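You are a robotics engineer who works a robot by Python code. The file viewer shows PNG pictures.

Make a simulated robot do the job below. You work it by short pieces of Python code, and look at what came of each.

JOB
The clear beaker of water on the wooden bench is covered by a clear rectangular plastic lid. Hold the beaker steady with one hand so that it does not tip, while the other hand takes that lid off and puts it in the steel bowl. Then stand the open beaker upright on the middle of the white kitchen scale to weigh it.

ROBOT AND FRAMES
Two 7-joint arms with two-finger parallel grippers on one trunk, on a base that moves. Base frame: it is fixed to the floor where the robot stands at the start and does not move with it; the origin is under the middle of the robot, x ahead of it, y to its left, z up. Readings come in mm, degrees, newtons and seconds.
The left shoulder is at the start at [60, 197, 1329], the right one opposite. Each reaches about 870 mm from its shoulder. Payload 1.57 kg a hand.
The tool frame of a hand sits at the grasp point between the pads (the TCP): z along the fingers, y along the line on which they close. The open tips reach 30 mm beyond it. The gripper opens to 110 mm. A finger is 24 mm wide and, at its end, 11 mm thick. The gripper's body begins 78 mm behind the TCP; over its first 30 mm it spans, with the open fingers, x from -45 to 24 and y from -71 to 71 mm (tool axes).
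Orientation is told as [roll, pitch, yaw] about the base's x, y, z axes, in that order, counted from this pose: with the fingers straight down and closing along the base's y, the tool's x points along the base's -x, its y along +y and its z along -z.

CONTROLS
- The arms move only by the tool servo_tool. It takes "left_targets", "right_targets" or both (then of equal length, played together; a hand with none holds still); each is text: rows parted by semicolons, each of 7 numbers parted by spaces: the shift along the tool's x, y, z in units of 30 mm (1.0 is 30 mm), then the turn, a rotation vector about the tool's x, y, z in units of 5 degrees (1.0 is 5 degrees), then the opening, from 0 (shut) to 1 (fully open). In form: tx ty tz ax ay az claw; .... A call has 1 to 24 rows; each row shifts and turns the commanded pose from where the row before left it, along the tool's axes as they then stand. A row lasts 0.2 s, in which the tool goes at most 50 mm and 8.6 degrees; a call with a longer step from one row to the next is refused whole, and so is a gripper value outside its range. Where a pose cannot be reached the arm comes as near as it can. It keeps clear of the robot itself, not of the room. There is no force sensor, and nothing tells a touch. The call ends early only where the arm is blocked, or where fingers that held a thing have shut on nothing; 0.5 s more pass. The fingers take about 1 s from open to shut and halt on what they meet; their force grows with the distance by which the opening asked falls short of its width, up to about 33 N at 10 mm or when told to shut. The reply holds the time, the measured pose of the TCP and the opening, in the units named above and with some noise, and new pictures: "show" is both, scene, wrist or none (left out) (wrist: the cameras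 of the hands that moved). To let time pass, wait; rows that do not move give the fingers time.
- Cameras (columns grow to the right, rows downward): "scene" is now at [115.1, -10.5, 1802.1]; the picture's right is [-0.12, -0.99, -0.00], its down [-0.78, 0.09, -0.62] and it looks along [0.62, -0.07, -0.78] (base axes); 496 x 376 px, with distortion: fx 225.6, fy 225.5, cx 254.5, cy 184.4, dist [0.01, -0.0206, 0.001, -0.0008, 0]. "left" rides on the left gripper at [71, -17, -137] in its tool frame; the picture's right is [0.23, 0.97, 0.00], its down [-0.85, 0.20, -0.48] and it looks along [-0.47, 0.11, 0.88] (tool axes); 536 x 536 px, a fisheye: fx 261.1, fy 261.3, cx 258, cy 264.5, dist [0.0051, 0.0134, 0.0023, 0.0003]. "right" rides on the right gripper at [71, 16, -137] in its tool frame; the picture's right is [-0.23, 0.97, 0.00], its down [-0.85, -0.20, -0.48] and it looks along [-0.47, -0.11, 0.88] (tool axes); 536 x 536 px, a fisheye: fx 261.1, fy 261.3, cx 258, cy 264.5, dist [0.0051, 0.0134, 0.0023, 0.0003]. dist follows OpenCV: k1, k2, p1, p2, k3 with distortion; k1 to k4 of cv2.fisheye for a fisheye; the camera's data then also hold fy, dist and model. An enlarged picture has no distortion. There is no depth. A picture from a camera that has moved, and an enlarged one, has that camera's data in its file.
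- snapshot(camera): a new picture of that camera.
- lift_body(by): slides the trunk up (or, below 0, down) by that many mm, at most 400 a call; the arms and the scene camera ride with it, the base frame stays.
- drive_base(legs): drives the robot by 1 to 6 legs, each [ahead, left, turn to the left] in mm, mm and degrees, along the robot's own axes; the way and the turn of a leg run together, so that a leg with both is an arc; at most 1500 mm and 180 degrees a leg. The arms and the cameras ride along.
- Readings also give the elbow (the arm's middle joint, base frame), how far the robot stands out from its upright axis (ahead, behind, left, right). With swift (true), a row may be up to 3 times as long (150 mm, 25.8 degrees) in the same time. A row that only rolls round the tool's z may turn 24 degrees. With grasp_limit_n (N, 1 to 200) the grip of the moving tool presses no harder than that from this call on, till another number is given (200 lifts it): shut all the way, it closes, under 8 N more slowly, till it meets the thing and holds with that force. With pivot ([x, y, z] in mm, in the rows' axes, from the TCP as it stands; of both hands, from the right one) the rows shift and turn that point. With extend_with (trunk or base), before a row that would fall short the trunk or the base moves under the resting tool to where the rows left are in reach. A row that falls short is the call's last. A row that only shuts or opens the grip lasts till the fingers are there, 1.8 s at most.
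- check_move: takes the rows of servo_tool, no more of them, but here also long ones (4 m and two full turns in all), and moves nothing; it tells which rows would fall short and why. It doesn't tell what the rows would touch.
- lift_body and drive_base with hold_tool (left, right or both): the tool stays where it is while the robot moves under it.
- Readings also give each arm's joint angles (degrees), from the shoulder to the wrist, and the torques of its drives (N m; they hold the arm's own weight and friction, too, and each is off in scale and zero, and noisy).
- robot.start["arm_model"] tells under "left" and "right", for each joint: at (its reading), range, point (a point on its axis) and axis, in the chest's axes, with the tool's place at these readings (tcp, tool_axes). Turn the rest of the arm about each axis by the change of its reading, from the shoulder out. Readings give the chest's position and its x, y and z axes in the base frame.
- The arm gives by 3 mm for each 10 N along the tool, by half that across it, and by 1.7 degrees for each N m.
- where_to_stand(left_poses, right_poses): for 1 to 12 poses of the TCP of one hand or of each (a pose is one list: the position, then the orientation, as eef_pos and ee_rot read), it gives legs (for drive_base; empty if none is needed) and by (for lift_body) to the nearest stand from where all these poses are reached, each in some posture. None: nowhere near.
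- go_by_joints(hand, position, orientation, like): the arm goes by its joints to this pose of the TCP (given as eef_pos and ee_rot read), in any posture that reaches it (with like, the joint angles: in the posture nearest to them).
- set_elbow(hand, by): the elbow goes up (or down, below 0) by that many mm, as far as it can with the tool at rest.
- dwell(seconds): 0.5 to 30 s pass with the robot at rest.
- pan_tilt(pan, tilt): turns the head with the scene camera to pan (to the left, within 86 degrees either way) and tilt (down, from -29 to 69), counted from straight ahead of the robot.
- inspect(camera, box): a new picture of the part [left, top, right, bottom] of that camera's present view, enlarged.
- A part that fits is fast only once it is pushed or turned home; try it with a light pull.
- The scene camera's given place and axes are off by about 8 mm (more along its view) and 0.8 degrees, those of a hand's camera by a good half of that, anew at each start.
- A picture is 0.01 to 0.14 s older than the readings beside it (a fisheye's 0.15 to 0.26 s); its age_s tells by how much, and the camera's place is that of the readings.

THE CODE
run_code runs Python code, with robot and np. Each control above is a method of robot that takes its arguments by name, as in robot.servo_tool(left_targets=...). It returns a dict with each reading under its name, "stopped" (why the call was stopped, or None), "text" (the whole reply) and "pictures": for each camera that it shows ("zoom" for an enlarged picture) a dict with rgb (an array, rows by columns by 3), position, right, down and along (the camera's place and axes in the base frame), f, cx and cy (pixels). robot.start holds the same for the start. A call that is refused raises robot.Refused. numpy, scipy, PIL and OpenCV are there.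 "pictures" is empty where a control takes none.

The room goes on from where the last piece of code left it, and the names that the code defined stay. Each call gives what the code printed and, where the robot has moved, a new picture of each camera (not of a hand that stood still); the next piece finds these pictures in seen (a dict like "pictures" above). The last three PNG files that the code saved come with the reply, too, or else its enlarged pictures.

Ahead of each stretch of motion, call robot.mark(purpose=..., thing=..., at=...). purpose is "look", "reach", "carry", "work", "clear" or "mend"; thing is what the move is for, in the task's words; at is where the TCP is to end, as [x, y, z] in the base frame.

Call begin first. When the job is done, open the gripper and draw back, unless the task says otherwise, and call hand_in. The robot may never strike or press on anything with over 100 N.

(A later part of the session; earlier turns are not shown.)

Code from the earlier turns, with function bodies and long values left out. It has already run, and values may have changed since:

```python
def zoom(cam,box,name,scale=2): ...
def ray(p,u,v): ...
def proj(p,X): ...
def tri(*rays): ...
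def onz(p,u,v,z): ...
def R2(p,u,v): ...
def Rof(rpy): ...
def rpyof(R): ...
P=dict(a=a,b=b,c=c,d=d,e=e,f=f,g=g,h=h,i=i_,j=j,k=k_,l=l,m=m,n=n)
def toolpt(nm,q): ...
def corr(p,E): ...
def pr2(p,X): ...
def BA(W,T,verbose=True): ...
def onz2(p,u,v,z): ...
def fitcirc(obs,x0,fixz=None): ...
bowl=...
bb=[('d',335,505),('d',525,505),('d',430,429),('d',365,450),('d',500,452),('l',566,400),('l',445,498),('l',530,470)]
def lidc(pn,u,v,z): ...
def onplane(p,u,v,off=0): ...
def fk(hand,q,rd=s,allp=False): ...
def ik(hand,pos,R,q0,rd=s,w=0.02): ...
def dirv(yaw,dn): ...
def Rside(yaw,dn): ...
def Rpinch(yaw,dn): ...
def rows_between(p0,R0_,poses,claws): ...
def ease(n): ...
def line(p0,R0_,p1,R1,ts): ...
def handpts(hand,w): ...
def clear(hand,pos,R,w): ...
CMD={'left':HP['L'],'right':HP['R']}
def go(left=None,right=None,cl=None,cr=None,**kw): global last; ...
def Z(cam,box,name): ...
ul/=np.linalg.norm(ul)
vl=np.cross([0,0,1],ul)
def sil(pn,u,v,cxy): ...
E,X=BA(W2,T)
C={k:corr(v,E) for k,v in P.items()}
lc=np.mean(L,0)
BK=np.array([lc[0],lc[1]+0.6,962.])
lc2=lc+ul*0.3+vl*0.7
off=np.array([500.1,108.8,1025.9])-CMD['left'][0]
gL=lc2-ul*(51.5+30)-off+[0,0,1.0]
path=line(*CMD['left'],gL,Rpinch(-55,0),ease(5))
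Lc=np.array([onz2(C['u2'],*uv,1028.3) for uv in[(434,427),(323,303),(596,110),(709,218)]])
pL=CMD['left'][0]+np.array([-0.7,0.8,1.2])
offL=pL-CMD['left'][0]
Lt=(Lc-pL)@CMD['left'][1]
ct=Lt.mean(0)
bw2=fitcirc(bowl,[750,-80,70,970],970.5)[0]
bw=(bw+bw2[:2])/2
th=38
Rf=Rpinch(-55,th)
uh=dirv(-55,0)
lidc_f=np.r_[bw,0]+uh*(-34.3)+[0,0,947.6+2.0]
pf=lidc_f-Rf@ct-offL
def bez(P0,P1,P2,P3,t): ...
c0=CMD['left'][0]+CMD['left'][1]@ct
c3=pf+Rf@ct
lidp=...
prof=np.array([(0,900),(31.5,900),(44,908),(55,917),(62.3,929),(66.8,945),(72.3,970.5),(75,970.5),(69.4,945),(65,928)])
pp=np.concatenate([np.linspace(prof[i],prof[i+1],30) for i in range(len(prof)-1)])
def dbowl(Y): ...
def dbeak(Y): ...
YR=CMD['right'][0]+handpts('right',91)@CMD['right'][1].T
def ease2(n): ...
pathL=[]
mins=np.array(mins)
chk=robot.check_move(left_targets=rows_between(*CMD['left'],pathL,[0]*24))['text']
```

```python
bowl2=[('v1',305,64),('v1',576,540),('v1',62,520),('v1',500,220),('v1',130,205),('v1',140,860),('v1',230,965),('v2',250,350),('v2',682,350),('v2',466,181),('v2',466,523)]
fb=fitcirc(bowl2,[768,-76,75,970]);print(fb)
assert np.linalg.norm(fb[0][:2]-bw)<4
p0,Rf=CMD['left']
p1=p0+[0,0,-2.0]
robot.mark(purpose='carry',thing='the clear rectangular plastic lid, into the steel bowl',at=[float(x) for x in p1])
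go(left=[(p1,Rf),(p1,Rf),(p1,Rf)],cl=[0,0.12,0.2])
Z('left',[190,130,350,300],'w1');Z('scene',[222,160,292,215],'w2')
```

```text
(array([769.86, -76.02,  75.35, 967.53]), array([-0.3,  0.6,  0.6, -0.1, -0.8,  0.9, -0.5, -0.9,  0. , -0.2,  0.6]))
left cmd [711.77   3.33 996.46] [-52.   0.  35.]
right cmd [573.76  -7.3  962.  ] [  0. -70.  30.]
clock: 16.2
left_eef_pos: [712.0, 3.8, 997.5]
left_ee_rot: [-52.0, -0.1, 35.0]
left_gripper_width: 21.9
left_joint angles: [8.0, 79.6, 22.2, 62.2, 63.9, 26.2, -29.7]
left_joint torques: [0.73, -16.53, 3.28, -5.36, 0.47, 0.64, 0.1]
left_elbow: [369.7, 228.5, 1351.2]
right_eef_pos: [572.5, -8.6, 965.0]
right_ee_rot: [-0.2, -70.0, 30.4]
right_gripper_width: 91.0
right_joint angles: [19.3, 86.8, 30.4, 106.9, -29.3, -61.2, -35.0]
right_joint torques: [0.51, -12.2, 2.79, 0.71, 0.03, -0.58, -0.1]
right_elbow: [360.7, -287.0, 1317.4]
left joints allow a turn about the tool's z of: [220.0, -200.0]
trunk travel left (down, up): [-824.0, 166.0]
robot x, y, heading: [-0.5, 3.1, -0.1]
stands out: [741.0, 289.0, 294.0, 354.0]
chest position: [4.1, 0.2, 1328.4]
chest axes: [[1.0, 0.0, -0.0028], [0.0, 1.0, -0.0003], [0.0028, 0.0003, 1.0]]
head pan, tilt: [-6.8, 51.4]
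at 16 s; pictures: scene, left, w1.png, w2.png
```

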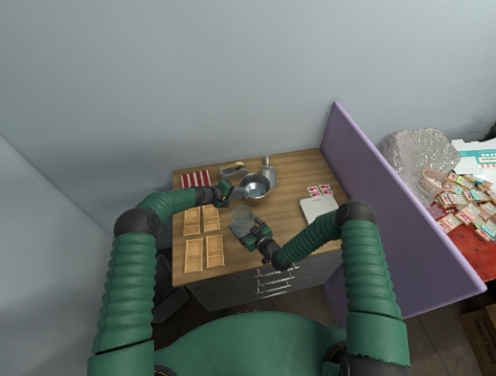

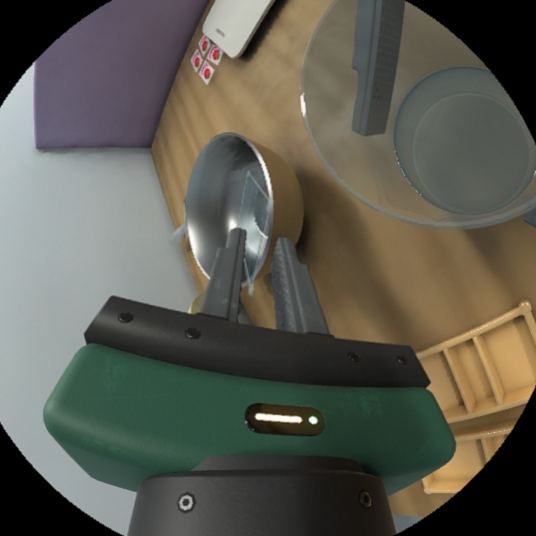

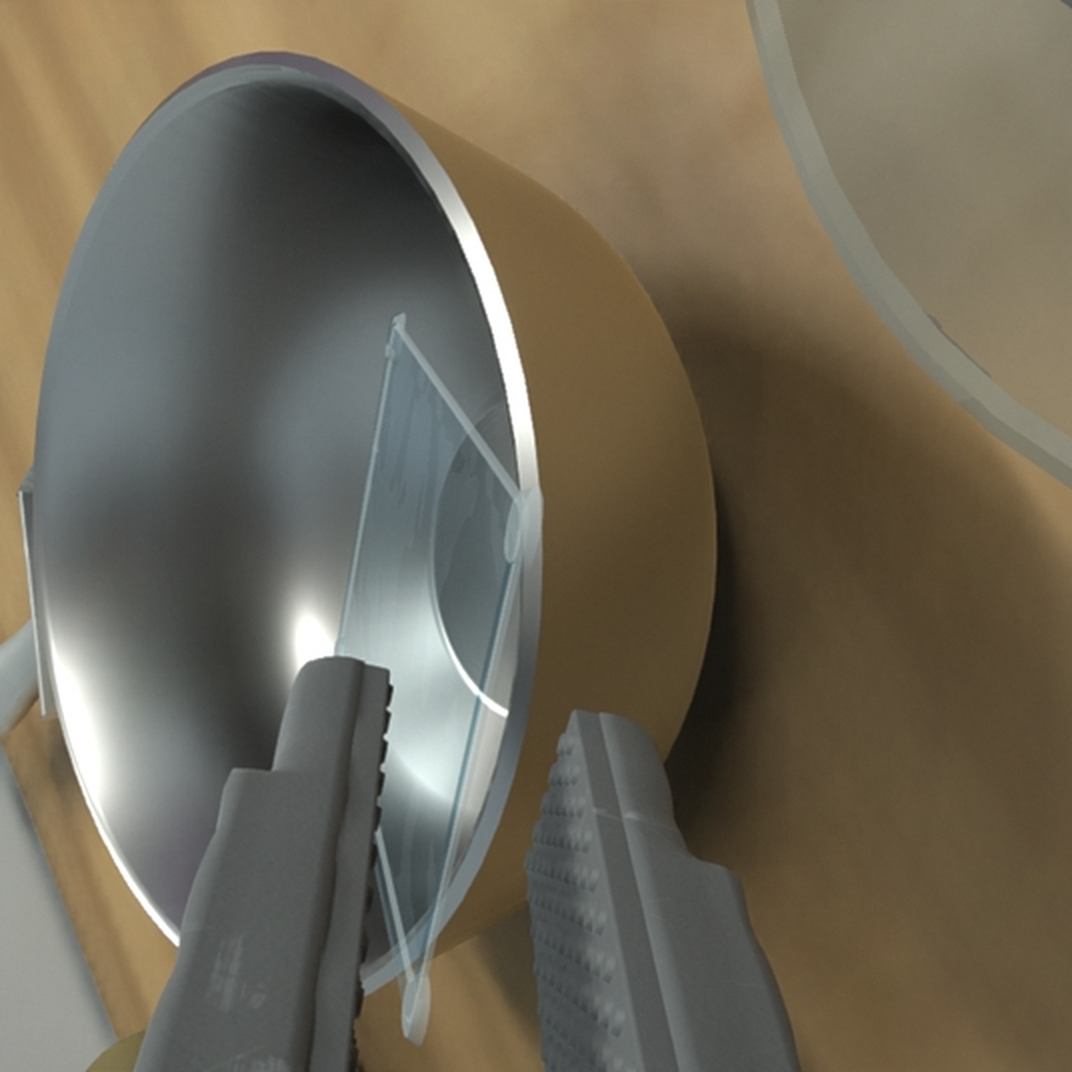

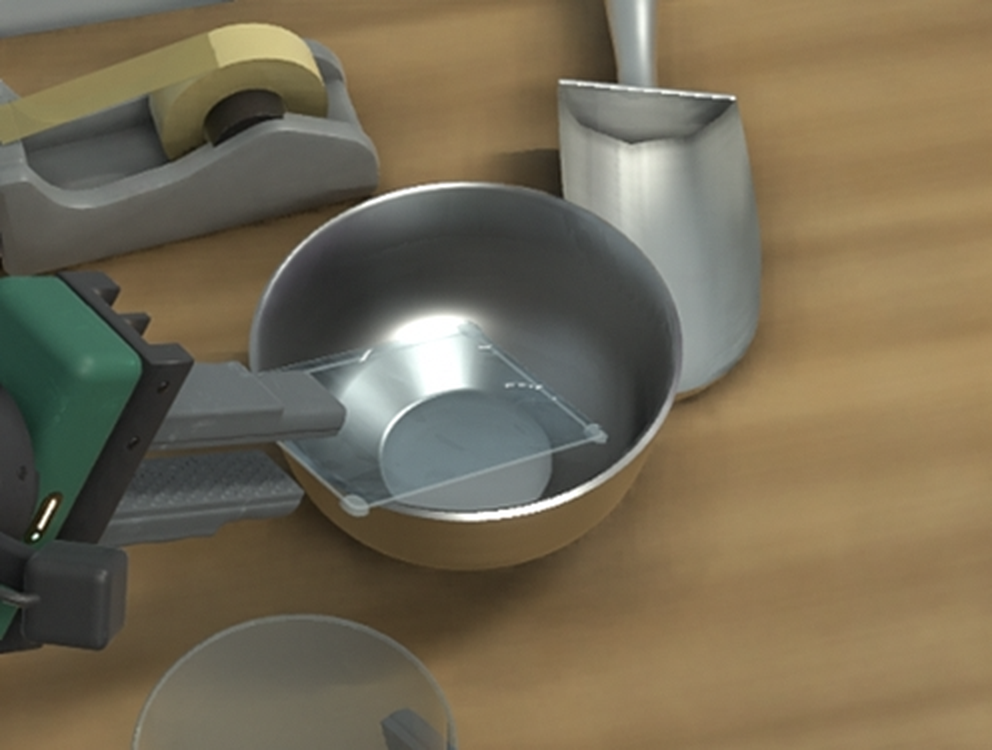

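```python
p0,Rf=CMD['left']
pe=p0-Rf[:,2]*135+[0,0,30]
ts=ease(7)
pathL=[(bez(p0,p0-Rf[:,2]*45,p0-Rf[:,2]*90,pe,t),Rf) for t in ts]
clL=[0.2,0.22,0.35,0.55,0.75,0.92,1.0]
print([clear('left',*pr,110*cw)[0] for pr,cw in zip(pathL,clL)],[dbowl(pr[0]+handpts('left',110*cw)@pr[1].T) for pr,cw in zip(pathL,clL)])
robot.mark(purpose='clear',thing='the clear rectangular plastic lid in the steel bowl',at=[float(x) for x in pe])
go(left=pathL,cl=clL)
zs=914.0
ax=X['d2']-X['d1'];ed={}
near=[onz2(C['e'],400,324,zs),onz2(C['e'],600,353,zs),onz2(C['f'],400,325,zs),onz2(C['f'],600,255,zs)]
far=[onz2(C['e'],760,830,zs),onz2(C['e'],540,807,zs),onz2(C['j'],200,208,zs),onz2(C['j'],400,171,zs)]
lef=[onz2(C['f'],757,355,zs),onz2(C['f'],917,740,zs),onz2(C['j'],160,313,zs),onz2(C['j'],275,585,zs)]
rig=[onz2(C['e'],460,725,zs),onz2(C['e'],305,390,zs),onz2(C['f'],410,878,zs),onz2(C['f'],290,680,zs)]
ua=lef[1]-lef[0];ua/=np.linalg.norm(ua);va=np.cross([0,0,1],ua)
print(np.array(near)@ua,np.array(far)@ua,np.array(lef)@va,np.array(rig)@va)
SC=ua*(np.mean(np.array(near)@ua)+np.mean(np.array(far)@ua))/2+va*(np.mean(np.array(lef)@va)+np.mean(np.array(rig)@va))/2+[0,0,zs];print(SC)
Z('scene',[222,160,292,215],'x1');Z('scene',[285,180,365,250],'x2');Z('left',[190,0,330,130],'x3')
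```

```text
[44, 50, 54, 54, 55, 61, 68] [np.float64(15.3), np.float64(34.2), np.float64(60.2), np.float64(90.1), np.float64(119.6), np.float64(144.1), np.float64(159.0)]
left cmd [ 650.76   90.48 1109.58] [-52.   0.  35.]
right cmd [573.76  -7.3  962.  ] [  0. -70.  30.]
clock: 18.1
left_eef_pos: [649.4, 90.3, 1110.3]
left_ee_rot: [-52.0, -0.2, 34.8]
left_gripper_width: 109.7
left_joint angles: [23.7, 55.7, 25.0, 91.4, 66.5, 29.5, -36.4]
left_joint torques: [0.46, -13.82, 3.29, -5.43, 0.4, 0.85, 0.1]
left_elbow: [315.1, 293.7, 1477.0]
right_eef_pos: [572.5, -8.6, 965.0]
right_ee_rot: [-0.2, -70.1, 30.5]
right_gripper_width: 91.0
right_joint angles: [19.4, 86.9, 30.3, 106.8, -29.5, -61.2, -34.9]
right_joint torques: [0.49, -12.75, 3.18, 0.86, -0.05, -0.69, -0.09]
right_elbow: [363.0, -284.8, 1312.9]
left joints allow a turn about the tool's z of: [230.0, -210.0]
trunk travel left (down, up): [-824.0, 166.0]
robot x, y, heading: [-0.5, 3.1, -0.1]
stands out: [695.0, 289.0, 360.0, 354.0]
chest position: [3.8, 0.5, 1328.5]
chest axes: [[1.0, 0.0, -0.0025], [0.0, 1.0, -0.0005], [0.0025, 0.0005, 1.0]]
head pan, tilt: [-6.8, 51.4]
[448.4  448.79 448.82 447.62] [666.91 667.94 667.63 668.08] [-351.76 -351.76 -349.77 -351.67] [-518.26 -520.09 -520.29 -520.09]
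[ 599.97 -375.57  914.  ]
at 18 s; pictures: scene, left, x1.png, x2.png, x3.png
```

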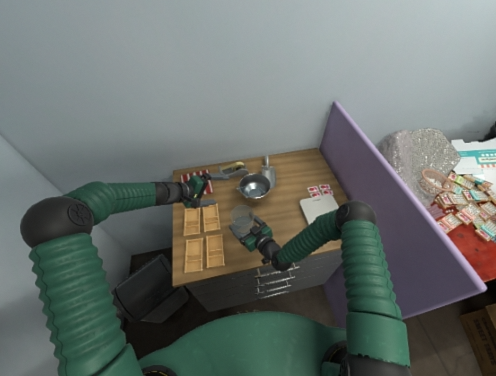

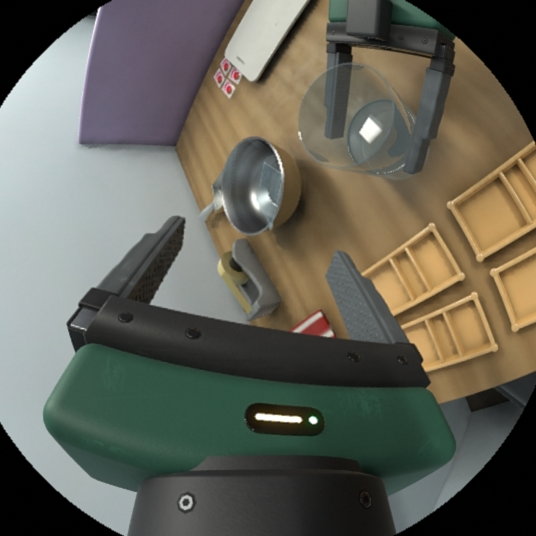

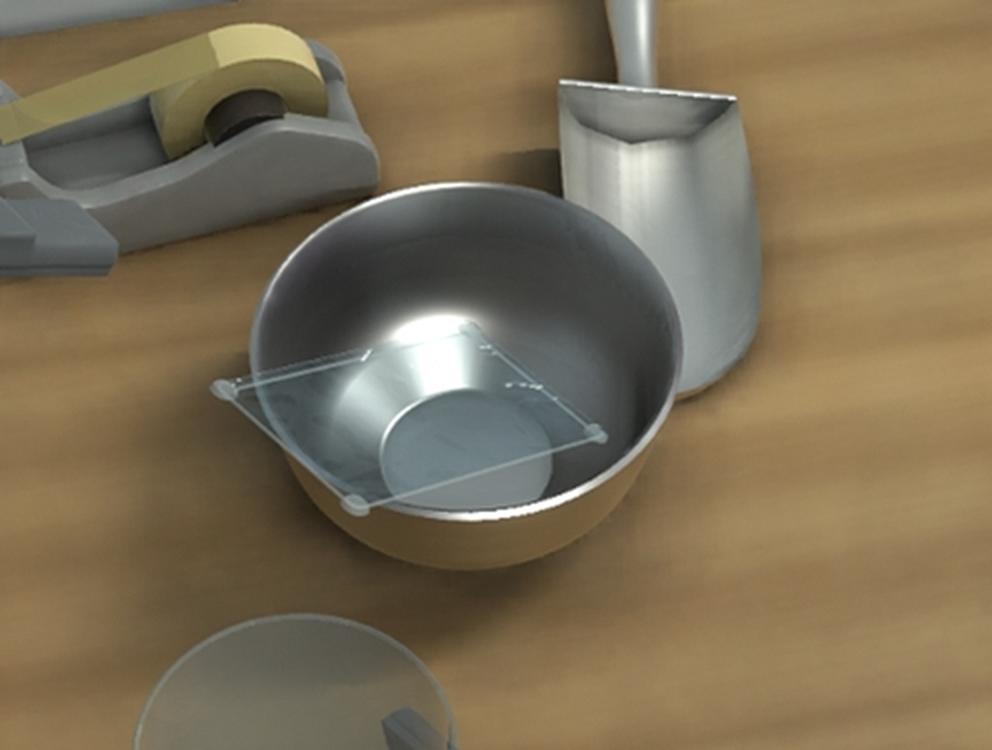

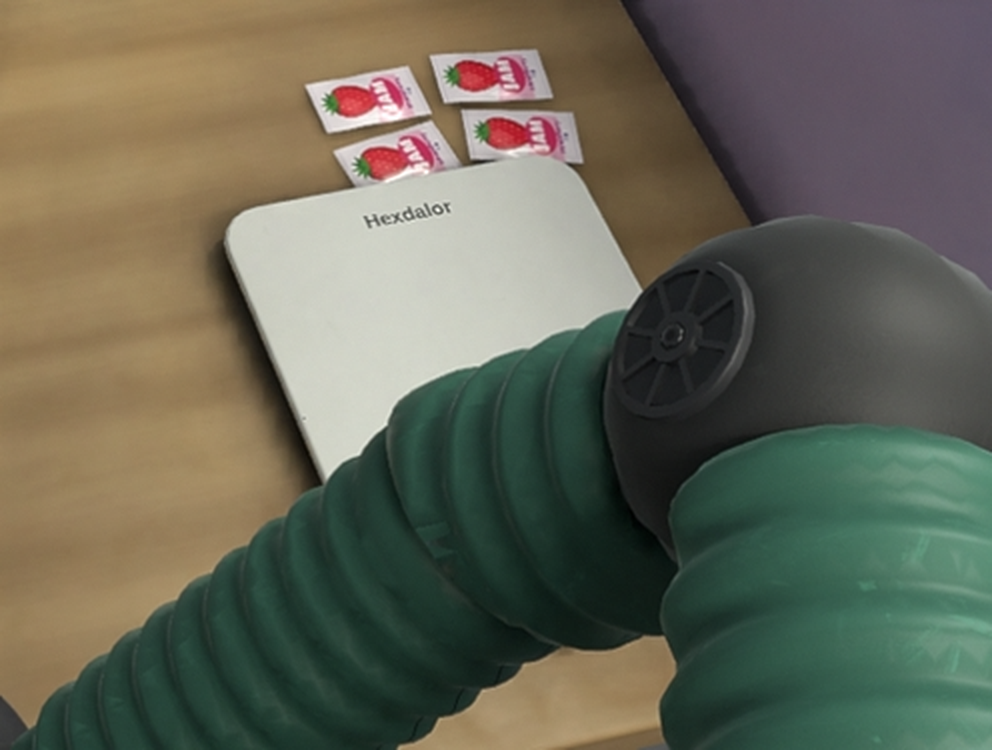

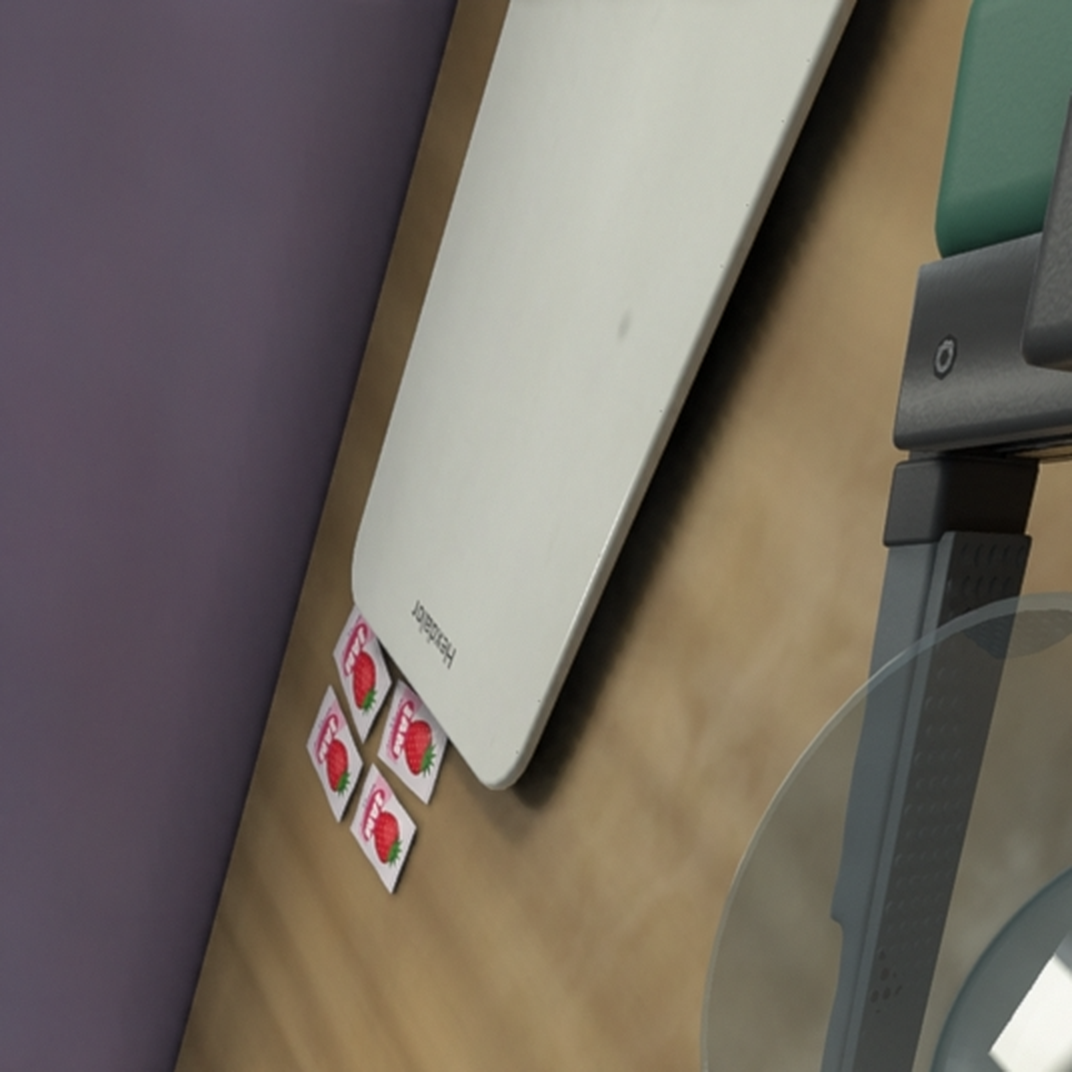

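```python
print('spot',tri(R2(C['x3'],624,323),R2(C['f'],705,563)),'jam',tri(R2(C['x3'],393,893),R2(C['x2'],305,86)),'H',tri(R2(C['x3'],450,660),R2(C['x2'],369,221)),'r',tri(R2(C['x3'],416,607),R2(C['x2'],449,207)))
pg,Rg=CMD['right']
bk=np.array([579.6,-4.8,pg[2]])
bt=Rg.T@(bk-pg);print(bt)
dz=19.3
b3=np.array([SC[0]+1.5,SC[1]+0.7,pg[2]+dz+2.0])
pathR=[]
for t in ease2(24):
    cc=bez(bk,bk+[0,-5,80],b3+[0,5,60],b3,t);tt=t*t*(3-2*t)
    R=Rside(30+(-12-30)*tt,20);pathR.append((cc-R@bt,R));print(cc-[0,0,pg[2]],end=' ')
pf,Rf=pathR[-1]
print();print(robot.check_move(right_targets=rows_between(*CMD['right'],pathR,[0]*24))['text'])
print(robot.check_move(right_targets=rows_between(*CMD['right'],pathR[1::2]+[(pf-Rf[:,2]*90,Rf),(pf-Rf[:,2]*130+[0,0,25],Rf)],[0]*24))['text'])
```

```text
spot (array([ 581.96, -330.2 ,  915.  ]), [0.5270354001843773, 0.5270354001843818]) jam (array([ 777.69, -344.96,  897.57]), [0.7938417943464394, 0.7938417943464706]) H (array([ 688.09, -347.82,  914.64]), [0.3980170001765183, 0.39801700017638414]) r (array([ 690.91, -385.25,  914.85]), [0.9316989688358887, 0.9316989688360539])
[-2.16 -0.76  5.93]
[579.61  -5.01   2.09] [579.64  -5.83   5.85] [579.75  -7.95  11.09] [579.99 -12.27  17.48] [580.41 -19.75  24.68] [581.08 -31.22  32.24] [582.03 -47.3   39.74] [583.27 -68.23  46.75] [584.79 -93.79  52.87] [ 586.55 -123.35   57.79] [ 588.5  -155.82   61.27] [ 590.54 -189.83   63.15] [ 592.57 -223.85   63.39] [ 594.52 -256.32   62.06] [ 596.28 -285.87   59.3 ] [ 597.8  -311.44   55.36] [ 599.04 -332.37   50.54] [ 599.99 -348.45   45.19] [ 600.66 -359.92   39.67] [ 601.08 -367.39   34.36] [ 601.32 -371.72   29.59] [ 601.43 -373.84   25.68] [ 601.47 -374.66   22.86] [ 601.47 -374.87   21.3 ] 
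every row is in reach
every row is in reach
at 18 s; pictures: scene
```

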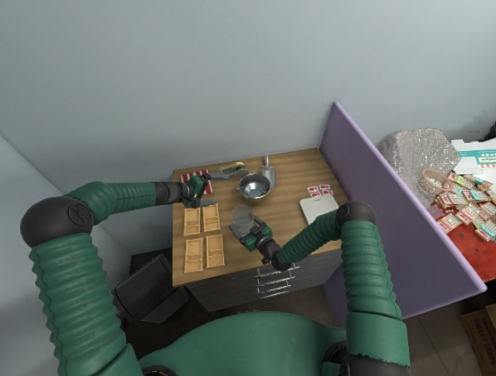

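```python
Z('right',[150,100,350,260],'y0')
robot.mark(purpose='carry',thing='the open beaker, onto the middle of the white kitchen scale',at=[float(x) for x in pf])
go(right=pathR,cr=0)
Z('right',[150,100,350,260],'y1');Z('left',[215,0,325,100],'y2')
```

```text
left cmd [ 650.76   90.48 1109.58] [-52.   0.  35.]
right cmd [ 595.46 -372.82  983.3 ] [  0. -70. -12.]
clock: 23.8
left_eef_pos: [649.6, 89.5, 1110.7]
left_ee_rot: [-52.0, -0.1, 34.8]
left_gripper_width: 109.7
left_joint angles: [23.7, 55.6, 24.9, 91.3, 66.4, 29.6, -36.2]
left_joint torques: [0.93, -14.12, 3.53, -5.22, 0.49, 0.76, 0.07]
left_elbow: [315.1, 293.7, 1477.0]
right_eef_pos: [594.9, -373.4, 986.2]
right_ee_rot: [0.5, -70.1, -12.5]
right_gripper_width: 91.0
right_joint angles: [46.9, 78.9, 23.9, 108.1, -19.0, -65.8, -25.5]
right_joint torques: [0.15, -15.54, 4.08, -1.04, -0.68, -1.81, -0.03]
right_elbow: [282.6, -417.5, 1355.9]
right joints allow a turn about the tool's z of: [200.0, -220.0]
trunk travel left (down, up): [-824.0, 166.0]
robot x, y, heading: [-0.5, 3.1, -0.1]
stands out: [696.0, 289.0, 358.0, 494.0]
chest position: [3.8, -0.7, 1329.2]
chest axes: [[1.0, 0.0, -0.0032], [0.0, 1.0, 0.001], [0.0032, -0.001, 1.0]]
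head pan, tilt: [-6.8, 51.4]
at 24 s; pictures: scene, right, y0.png, y1.png, y2.png
```

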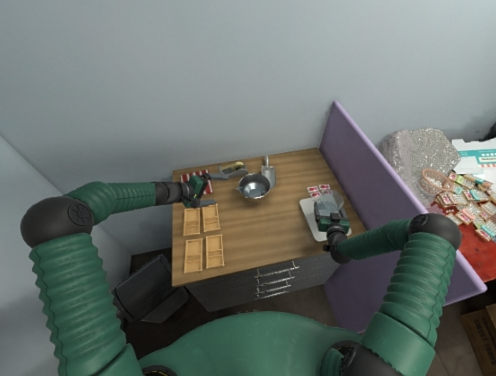

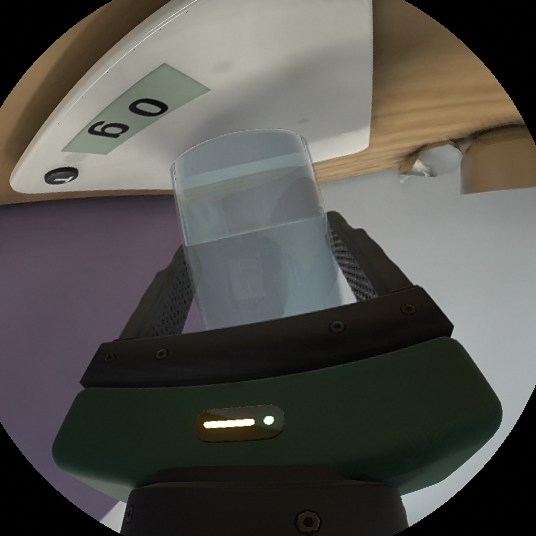

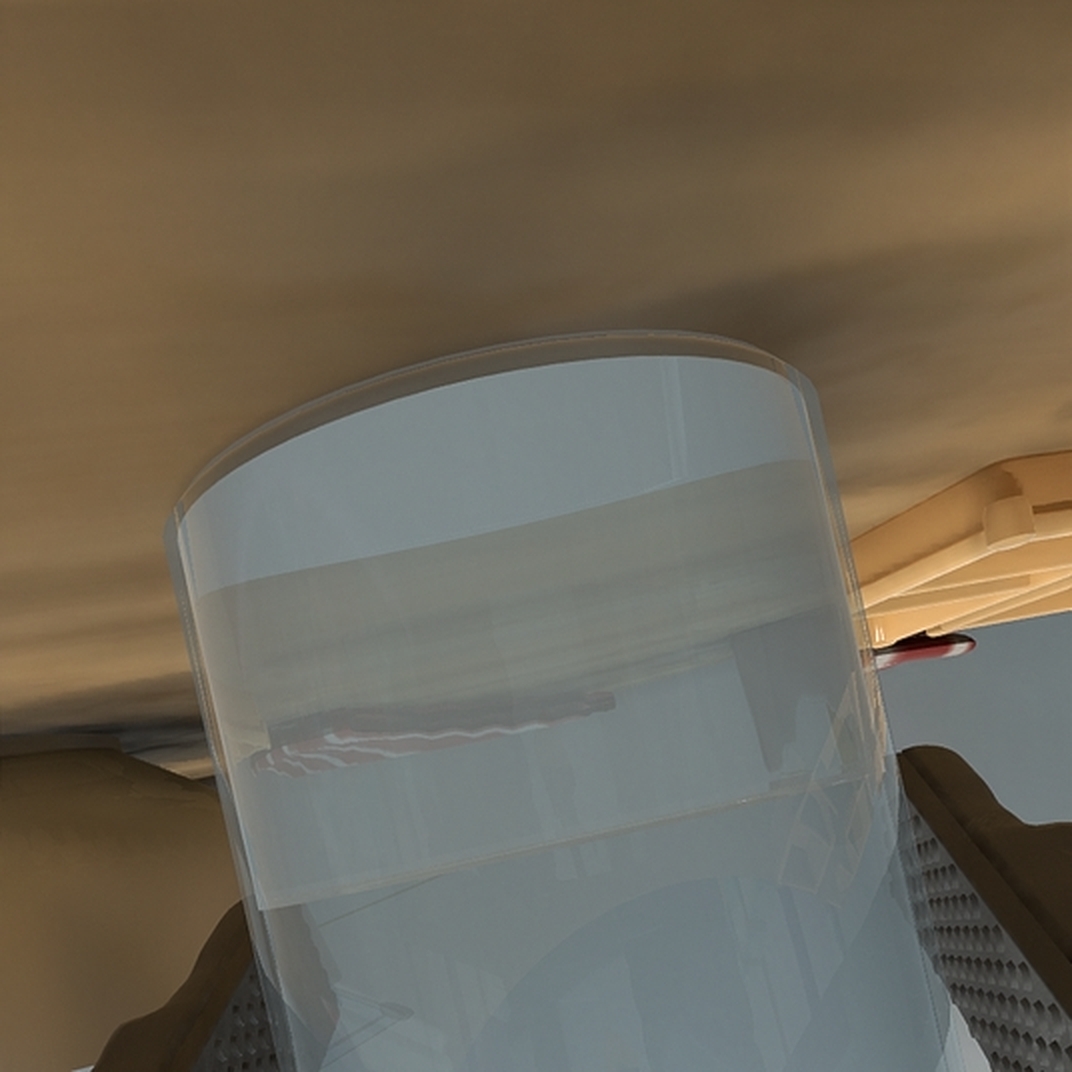

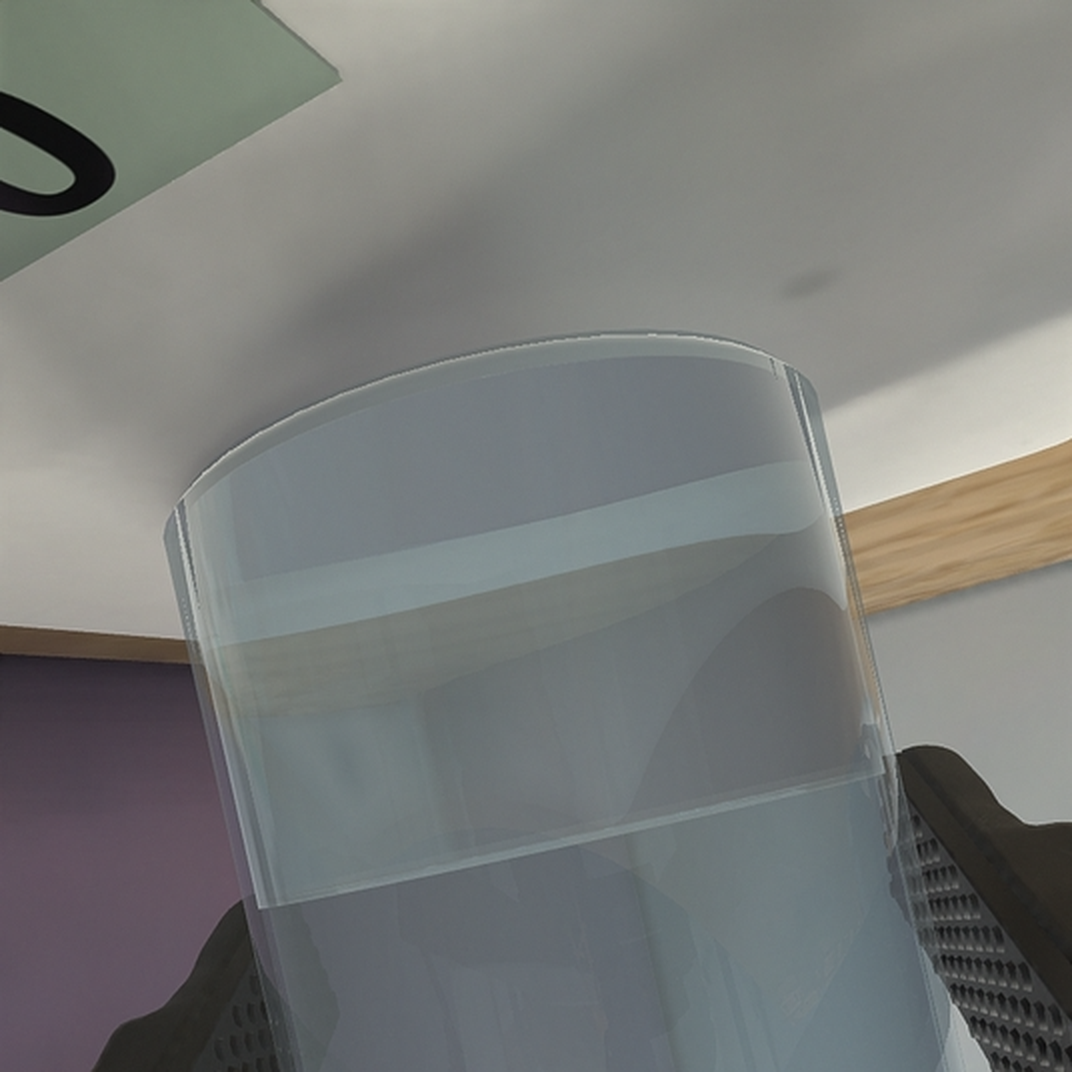

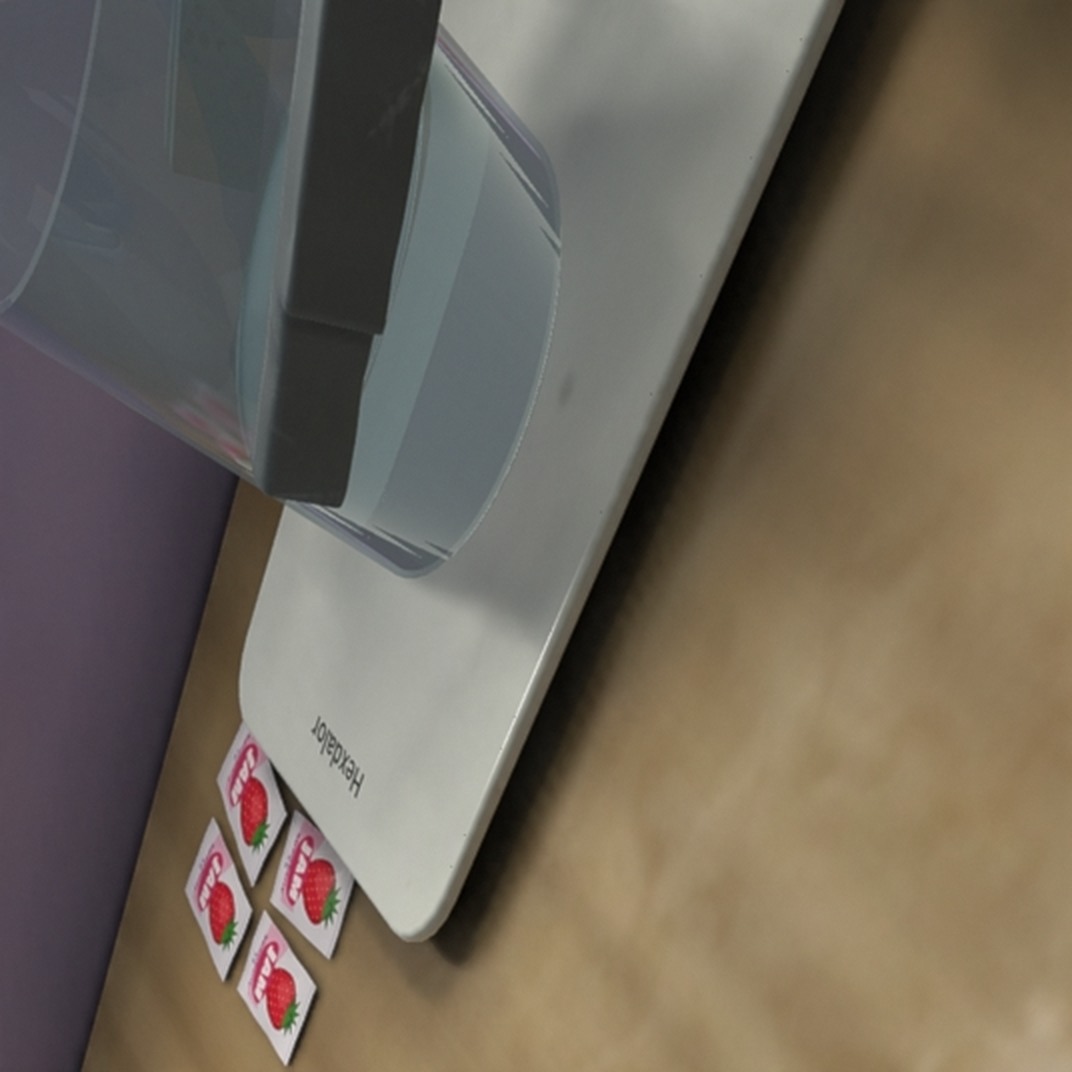

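```python
sp=tri(R2(C['y1'],808,284),R2(C['f'],705,563),R2(C['y2'],566,387));dc=tri(R2(C['y1'],341,79),R2(C['f'],560,404));print(sp,dc)
base=[('y1',250,432),('y1',400,367),('y1',600,330),('y1',750,345),('y1',195,480),('y1',800,372)]
for z in(913,914,915,916,917,918): print(z,fitcirc(base,[600,-375,42,z],z), np.linalg.norm(onz2(C['y1'],808,284,z)-onz2(C['y1'],341,79,z+0.3)))
print(np.linalg.norm(X['s2']-X['d2']))
print(P['y0']['position'],P['y1']['position'])
```

```text
(array([ 582.89, -329.2 ,  914.62]), [1.1076834549253125, 1.2950261063780946, 0.3143962830411671]) (array([ 523.82, -353.38,  915.5 ]), [1.5472656905648852, 1.5472656905646975])
913 (array([ 614.87, -376.68,   44.1 ,  913.  ]), array([ 0.2,  0.4, -0. , -0.8, -0.3,  0.6])) 65.15211129037743
914 (array([ 611.62, -375.65,   43.23,  914.  ]), array([ 0.2,  0.4, -0. , -0.8, -0.3,  0.6])) 63.8831603810878
915 (array([ 608.38, -374.62,   42.37,  915.  ]), array([ 0.2,  0.4, -0. , -0.8, -0.3,  0.6])) 62.61421072547999
916 (array([ 605.13, -373.58,   41.51,  916.  ]), array([ 0.2,  0.4, -0. , -0.8, -0.3,  0.5])) 61.34526240135209
917 (array([ 601.88, -372.55,   40.64,  917.  ]), array([ 0.2,  0.4, -0. , -0.7, -0.3,  0.5])) 60.07631549307599
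918 (array([ 598.64, -371.52,   39.78,  918.  ]), array([ 0.2,  0.4, -0. , -0.7, -0.3,  0.5])) 58.807370092305504
63.977414741168666
[432.5 -69.5 942.8] [ 449.  -323.9  965.1]
at 24 s; pictures: none, as the robot has not moved
```

```python
p0,Rf=CMD['right']
p1=p0+[0,0,-3.3]
robot.mark(purpose='carry',thing='the open beaker, onto the middle of the white kitchen scale',at=[float(x) for x in p1])
go(right=[(p0+[0,0,-2],Rf),(p1,Rf)],cr=0);
```

```text
left cmd [ 650.76   90.48 1109.58] [-52.   0.  35.]
right cmd [ 595.46 -372.82  980.  ] [  0. -70. -12.]
clock: 24.7
left_eef_pos: [649.3, 89.7, 1110.9]
left_ee_rot: [-52.0, -0.1, 34.8]
left_gripper_width: 109.7
left_joint angles: [23.7, 55.6, 24.9, 91.3, 66.4, 29.6, -36.2]
left_joint torques: [0.78, -13.78, 3.5, -5.41, 0.47, 0.79, 0.11]
left_elbow: [315.1, 293.7, 1477.0]
right_eef_pos: [593.9, -372.8, 982.4]
right_ee_rot: [0.2, -70.1, -12.2]
right_gripper_width: 91.0
right_joint angles: [46.6, 79.6, 23.7, 107.4, -19.1, -65.9, -25.5]
right_joint torques: [-0.12, -15.13, 3.76, -0.63, -0.46, -1.45, -0.04]
right_elbow: [286.2, -416.4, 1352.4]
right joints allow a turn about the tool's z of: [200.0, -220.0]
trunk travel left (down, up): [-824.0, 166.0]
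robot x, y, heading: [-0.5, 3.1, -0.1]
stands out: [696.0, 289.0, 358.0, 492.0]
chest position: [3.4, -0.5, 1329.3]
chest axes: [[1.0, 0.0, -0.0029], [0.0, 1.0, 0.0008], [0.0029, -0.0008, 1.0]]
head pan, tilt: [-6.8, 51.4]
at 25 s; pictures: scene, right
```

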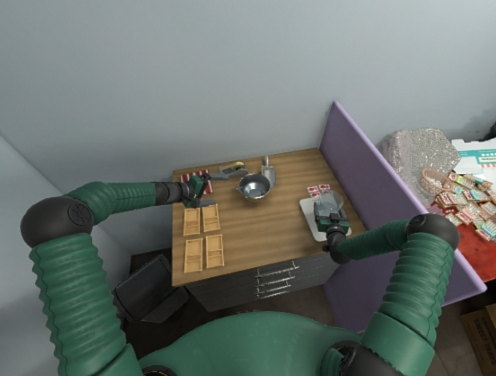

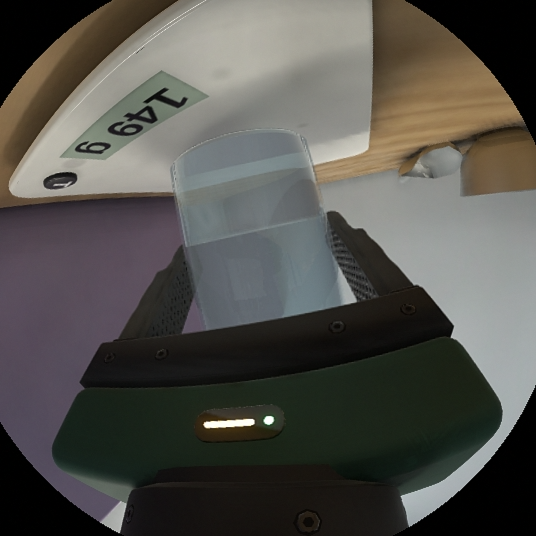

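```python
p0,Rf=CMD['right']
pe=p0-Rf[:,2]*160+[0,0,5]
path=[(p0,Rf)]+line(p0,Rf,pe,Rf,ease(8))
chk=robot.check_move(right_targets=rows_between(p0,Rf,path,[1]*9))['text'];print(chk)
print(ik('right',pe,Rf,np.array(last['right_joint angles'])))
assert chk.startswith('every')
robot.mark(purpose='clear',thing='the open beaker on the white kitchen scale',at=[float(x) for x in pe])
go(right=path,cr=1)
Z('scene',[290,180,370,250],'f1');Z('right',[110,80,370,320],'f2');Z('left',[205,125,315,245],'f3')
```

```text
every row is in reach
(array([ 55.66,  71.5 ,  17.86, 139.37, -26.91, -86.71, -30.43]), np.float64(0.004456188700353199))
left cmd [ 650.76   90.48 1109.58] [-52.   0.  35.]
right cmd [ 448.39 -341.56 1039.72] [  0. -70. -12.]
clock: 27.7
left_eef_pos: [649.1, 89.9, 1110.9]
left_ee_rot: [-52.1, -0.2, 34.8]
left_gripper_width: 109.7
left_joint angles: [23.6, 55.7, 24.8, 91.2, 66.3, 29.7, -36.1]
left_joint torques: [0.89, -14.41, 3.6, -5.14, 0.49, 0.77, 0.1]
left_elbow: [316.8, 291.8, 1477.2]
right_eef_pos: [445.6, -342.4, 1040.0]
right_ee_rot: [0.3, -70.0, -12.2]
right_gripper_width: 109.7
right_joint angles: [55.7, 71.1, 17.4, 140.2, -27.1, -87.3, -30.3]
right_joint torques: [0.19, -10.81, 1.72, 1.94, -0.58, -1.21, -0.05]
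right_elbow: [240.8, -442.4, 1399.1]
right joints allow a turn about the tool's z of: [290.0, -220.0]
trunk travel left (down, up): [-824.0, 166.0]
robot x, y, heading: [-0.5, 3.1, -0.1]
stands out: [696.0, 289.0, 358.0, 524.0]
chest position: [4.1, -0.3, 1329.6]
chest axes: [[1.0, 0.0, -0.0023], [0.0, 1.0, 0.0007], [0.0023, -0.0007, 1.0]]
head pan, tilt: [-6.8, 51.4]
at 28 s; pictures: scene, right, f1.png, f2.png, f3.png
```

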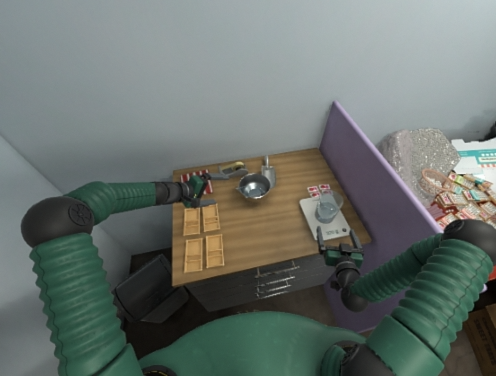

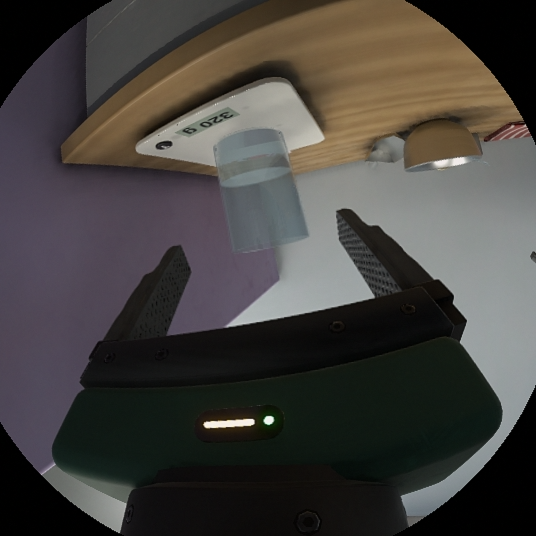

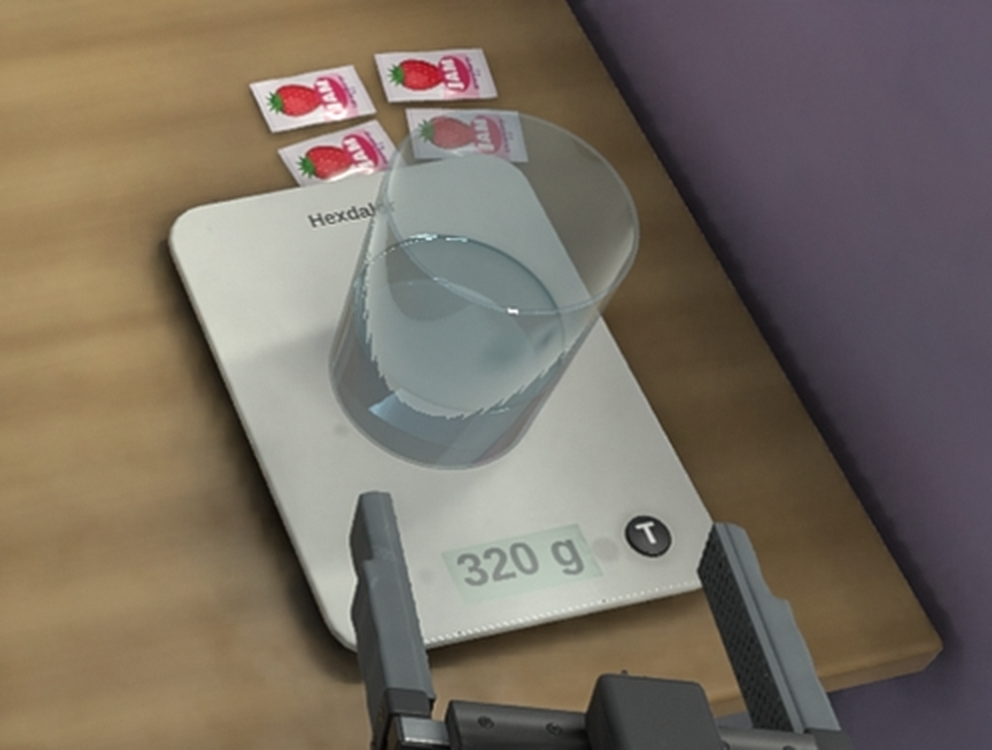

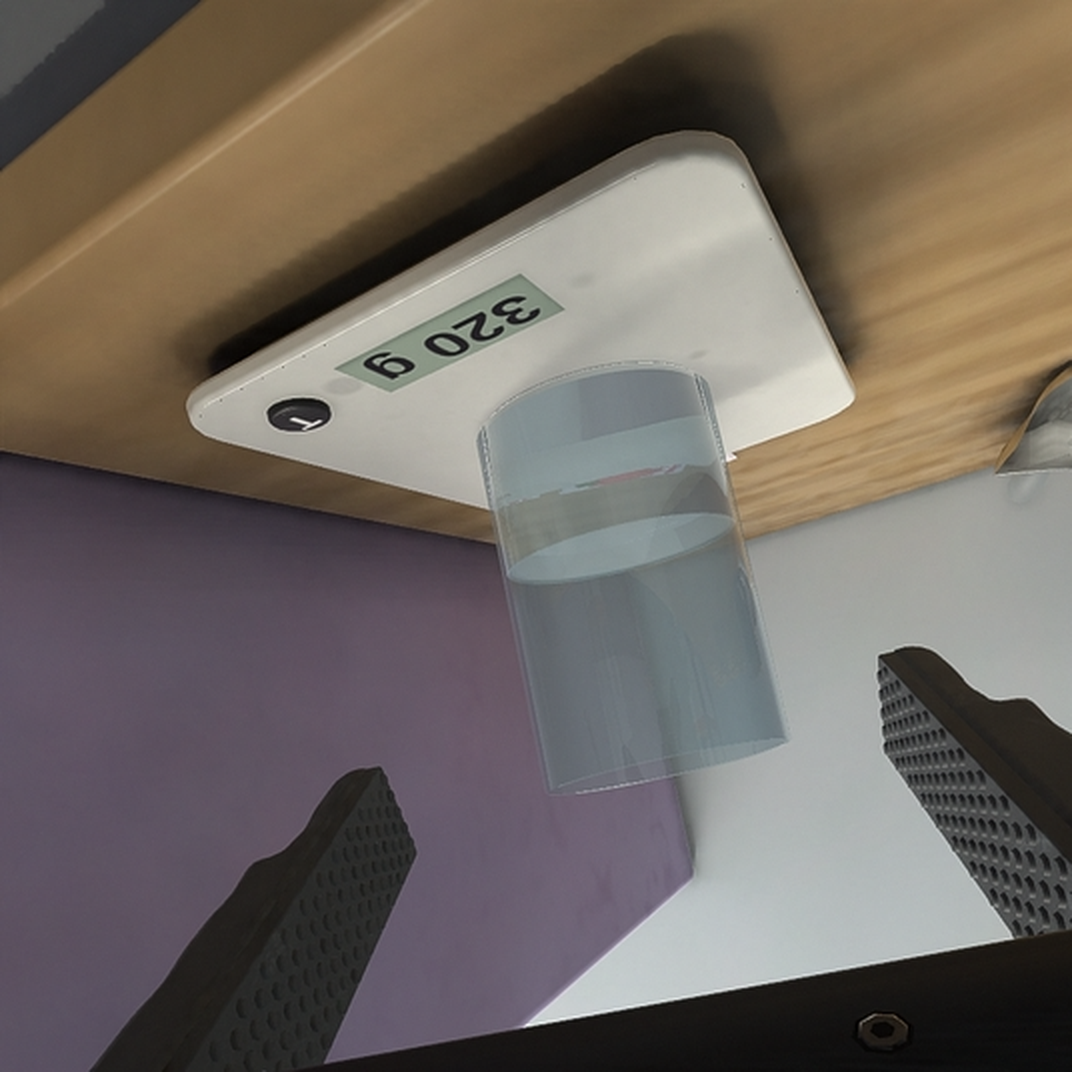

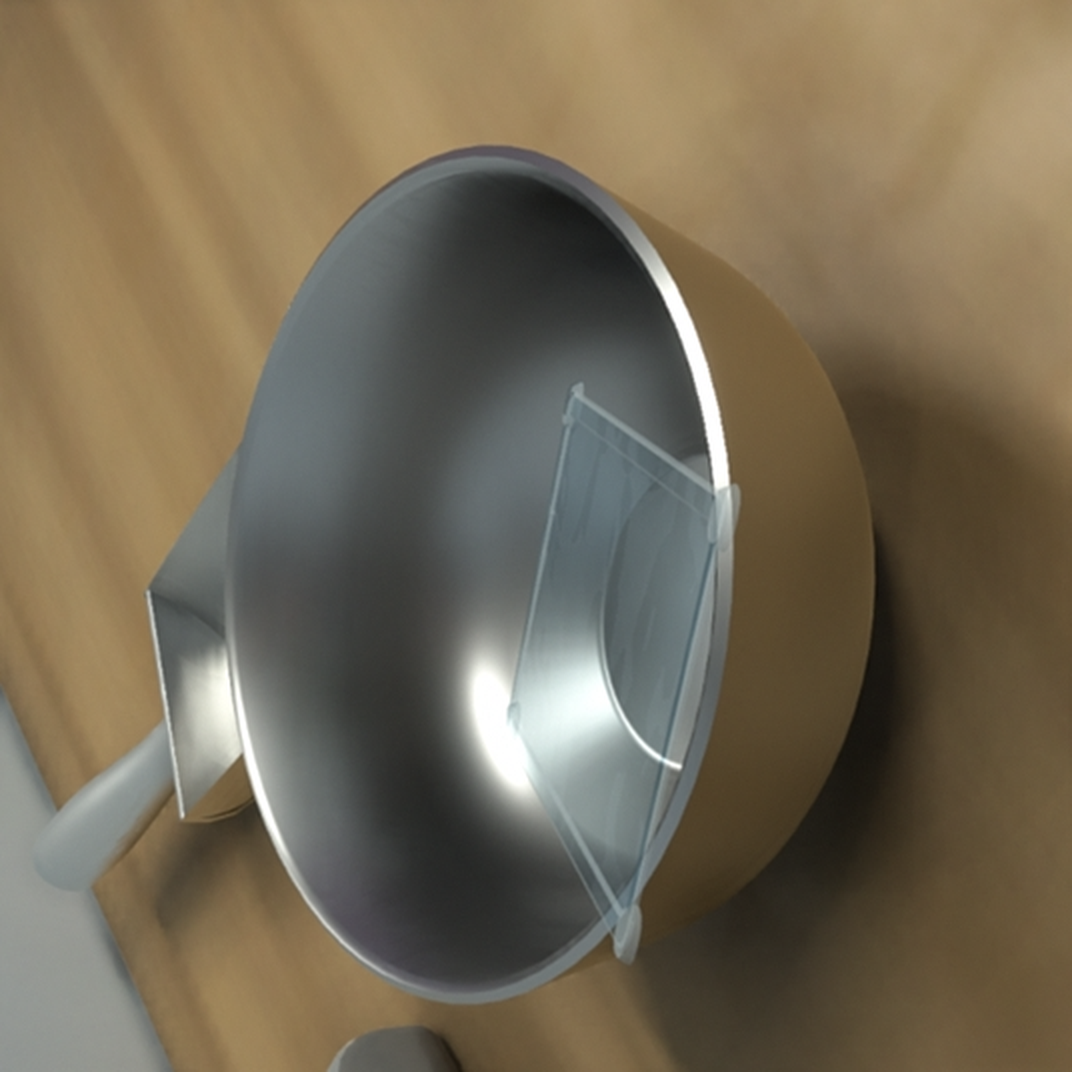

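```python
print(fitcirc([('f1',329,370),('f1',370,441),('f1',455,469),('f1',510,450),('f1',342,410)],[600,-375,42,915],915),SC)
cs=[tri(R2(C['x1'],*a_),R2(C['f3'],*b_))[0] for a_,b_ in[((354,504),(724,517)),((224,389),(628,933)),((468,329),(514,718)),((596,434),(573,403))]]
print(cs,np.mean(cs,0),bw)
Z('scene',[160,135,380,300],'f4');
```

```text
(array([ 602.86, -375.65,   42.83,  915.  ]), array([-0.1,  0.1, -0.1,  0.1,  0.1])) [ 599.97 -375.57  914.  ]
[array([694.45, -31.23, 983.34]), array([747.17,   8.29, 982.57]), array([813.17, -81.91, 920.05]), array([ 762.01, -122.39,  919.1 ])] [754.2  -56.81 951.26] [768.19 -75.97]
at 28 s; pictures: f4.png
```

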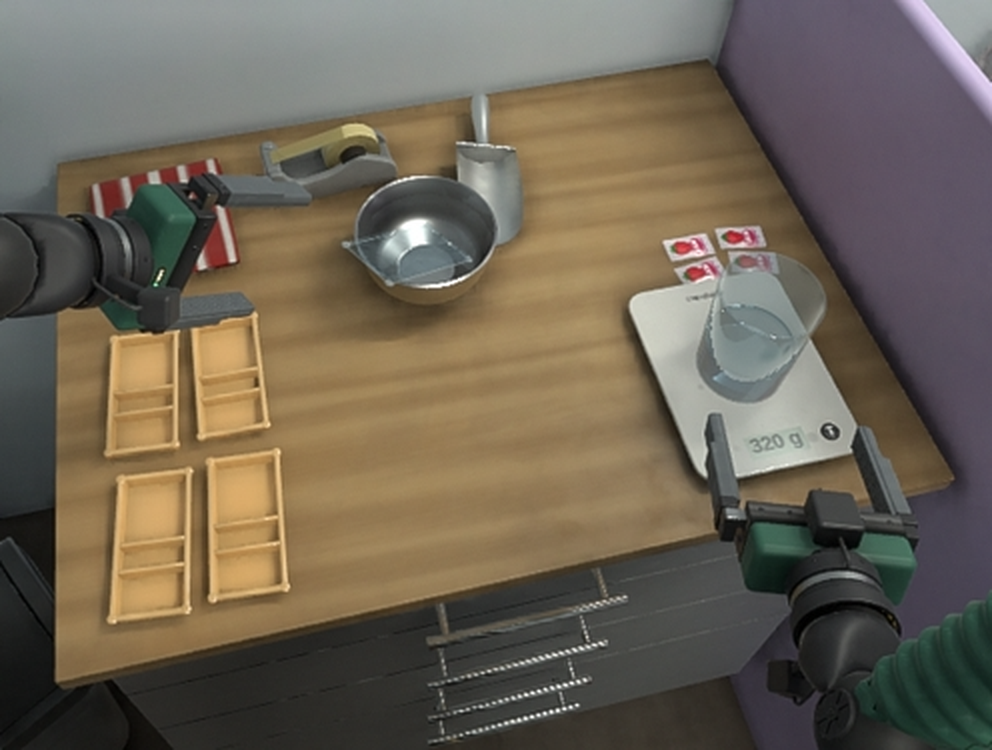

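Request:
hand_in()

```text
Handed in.
```

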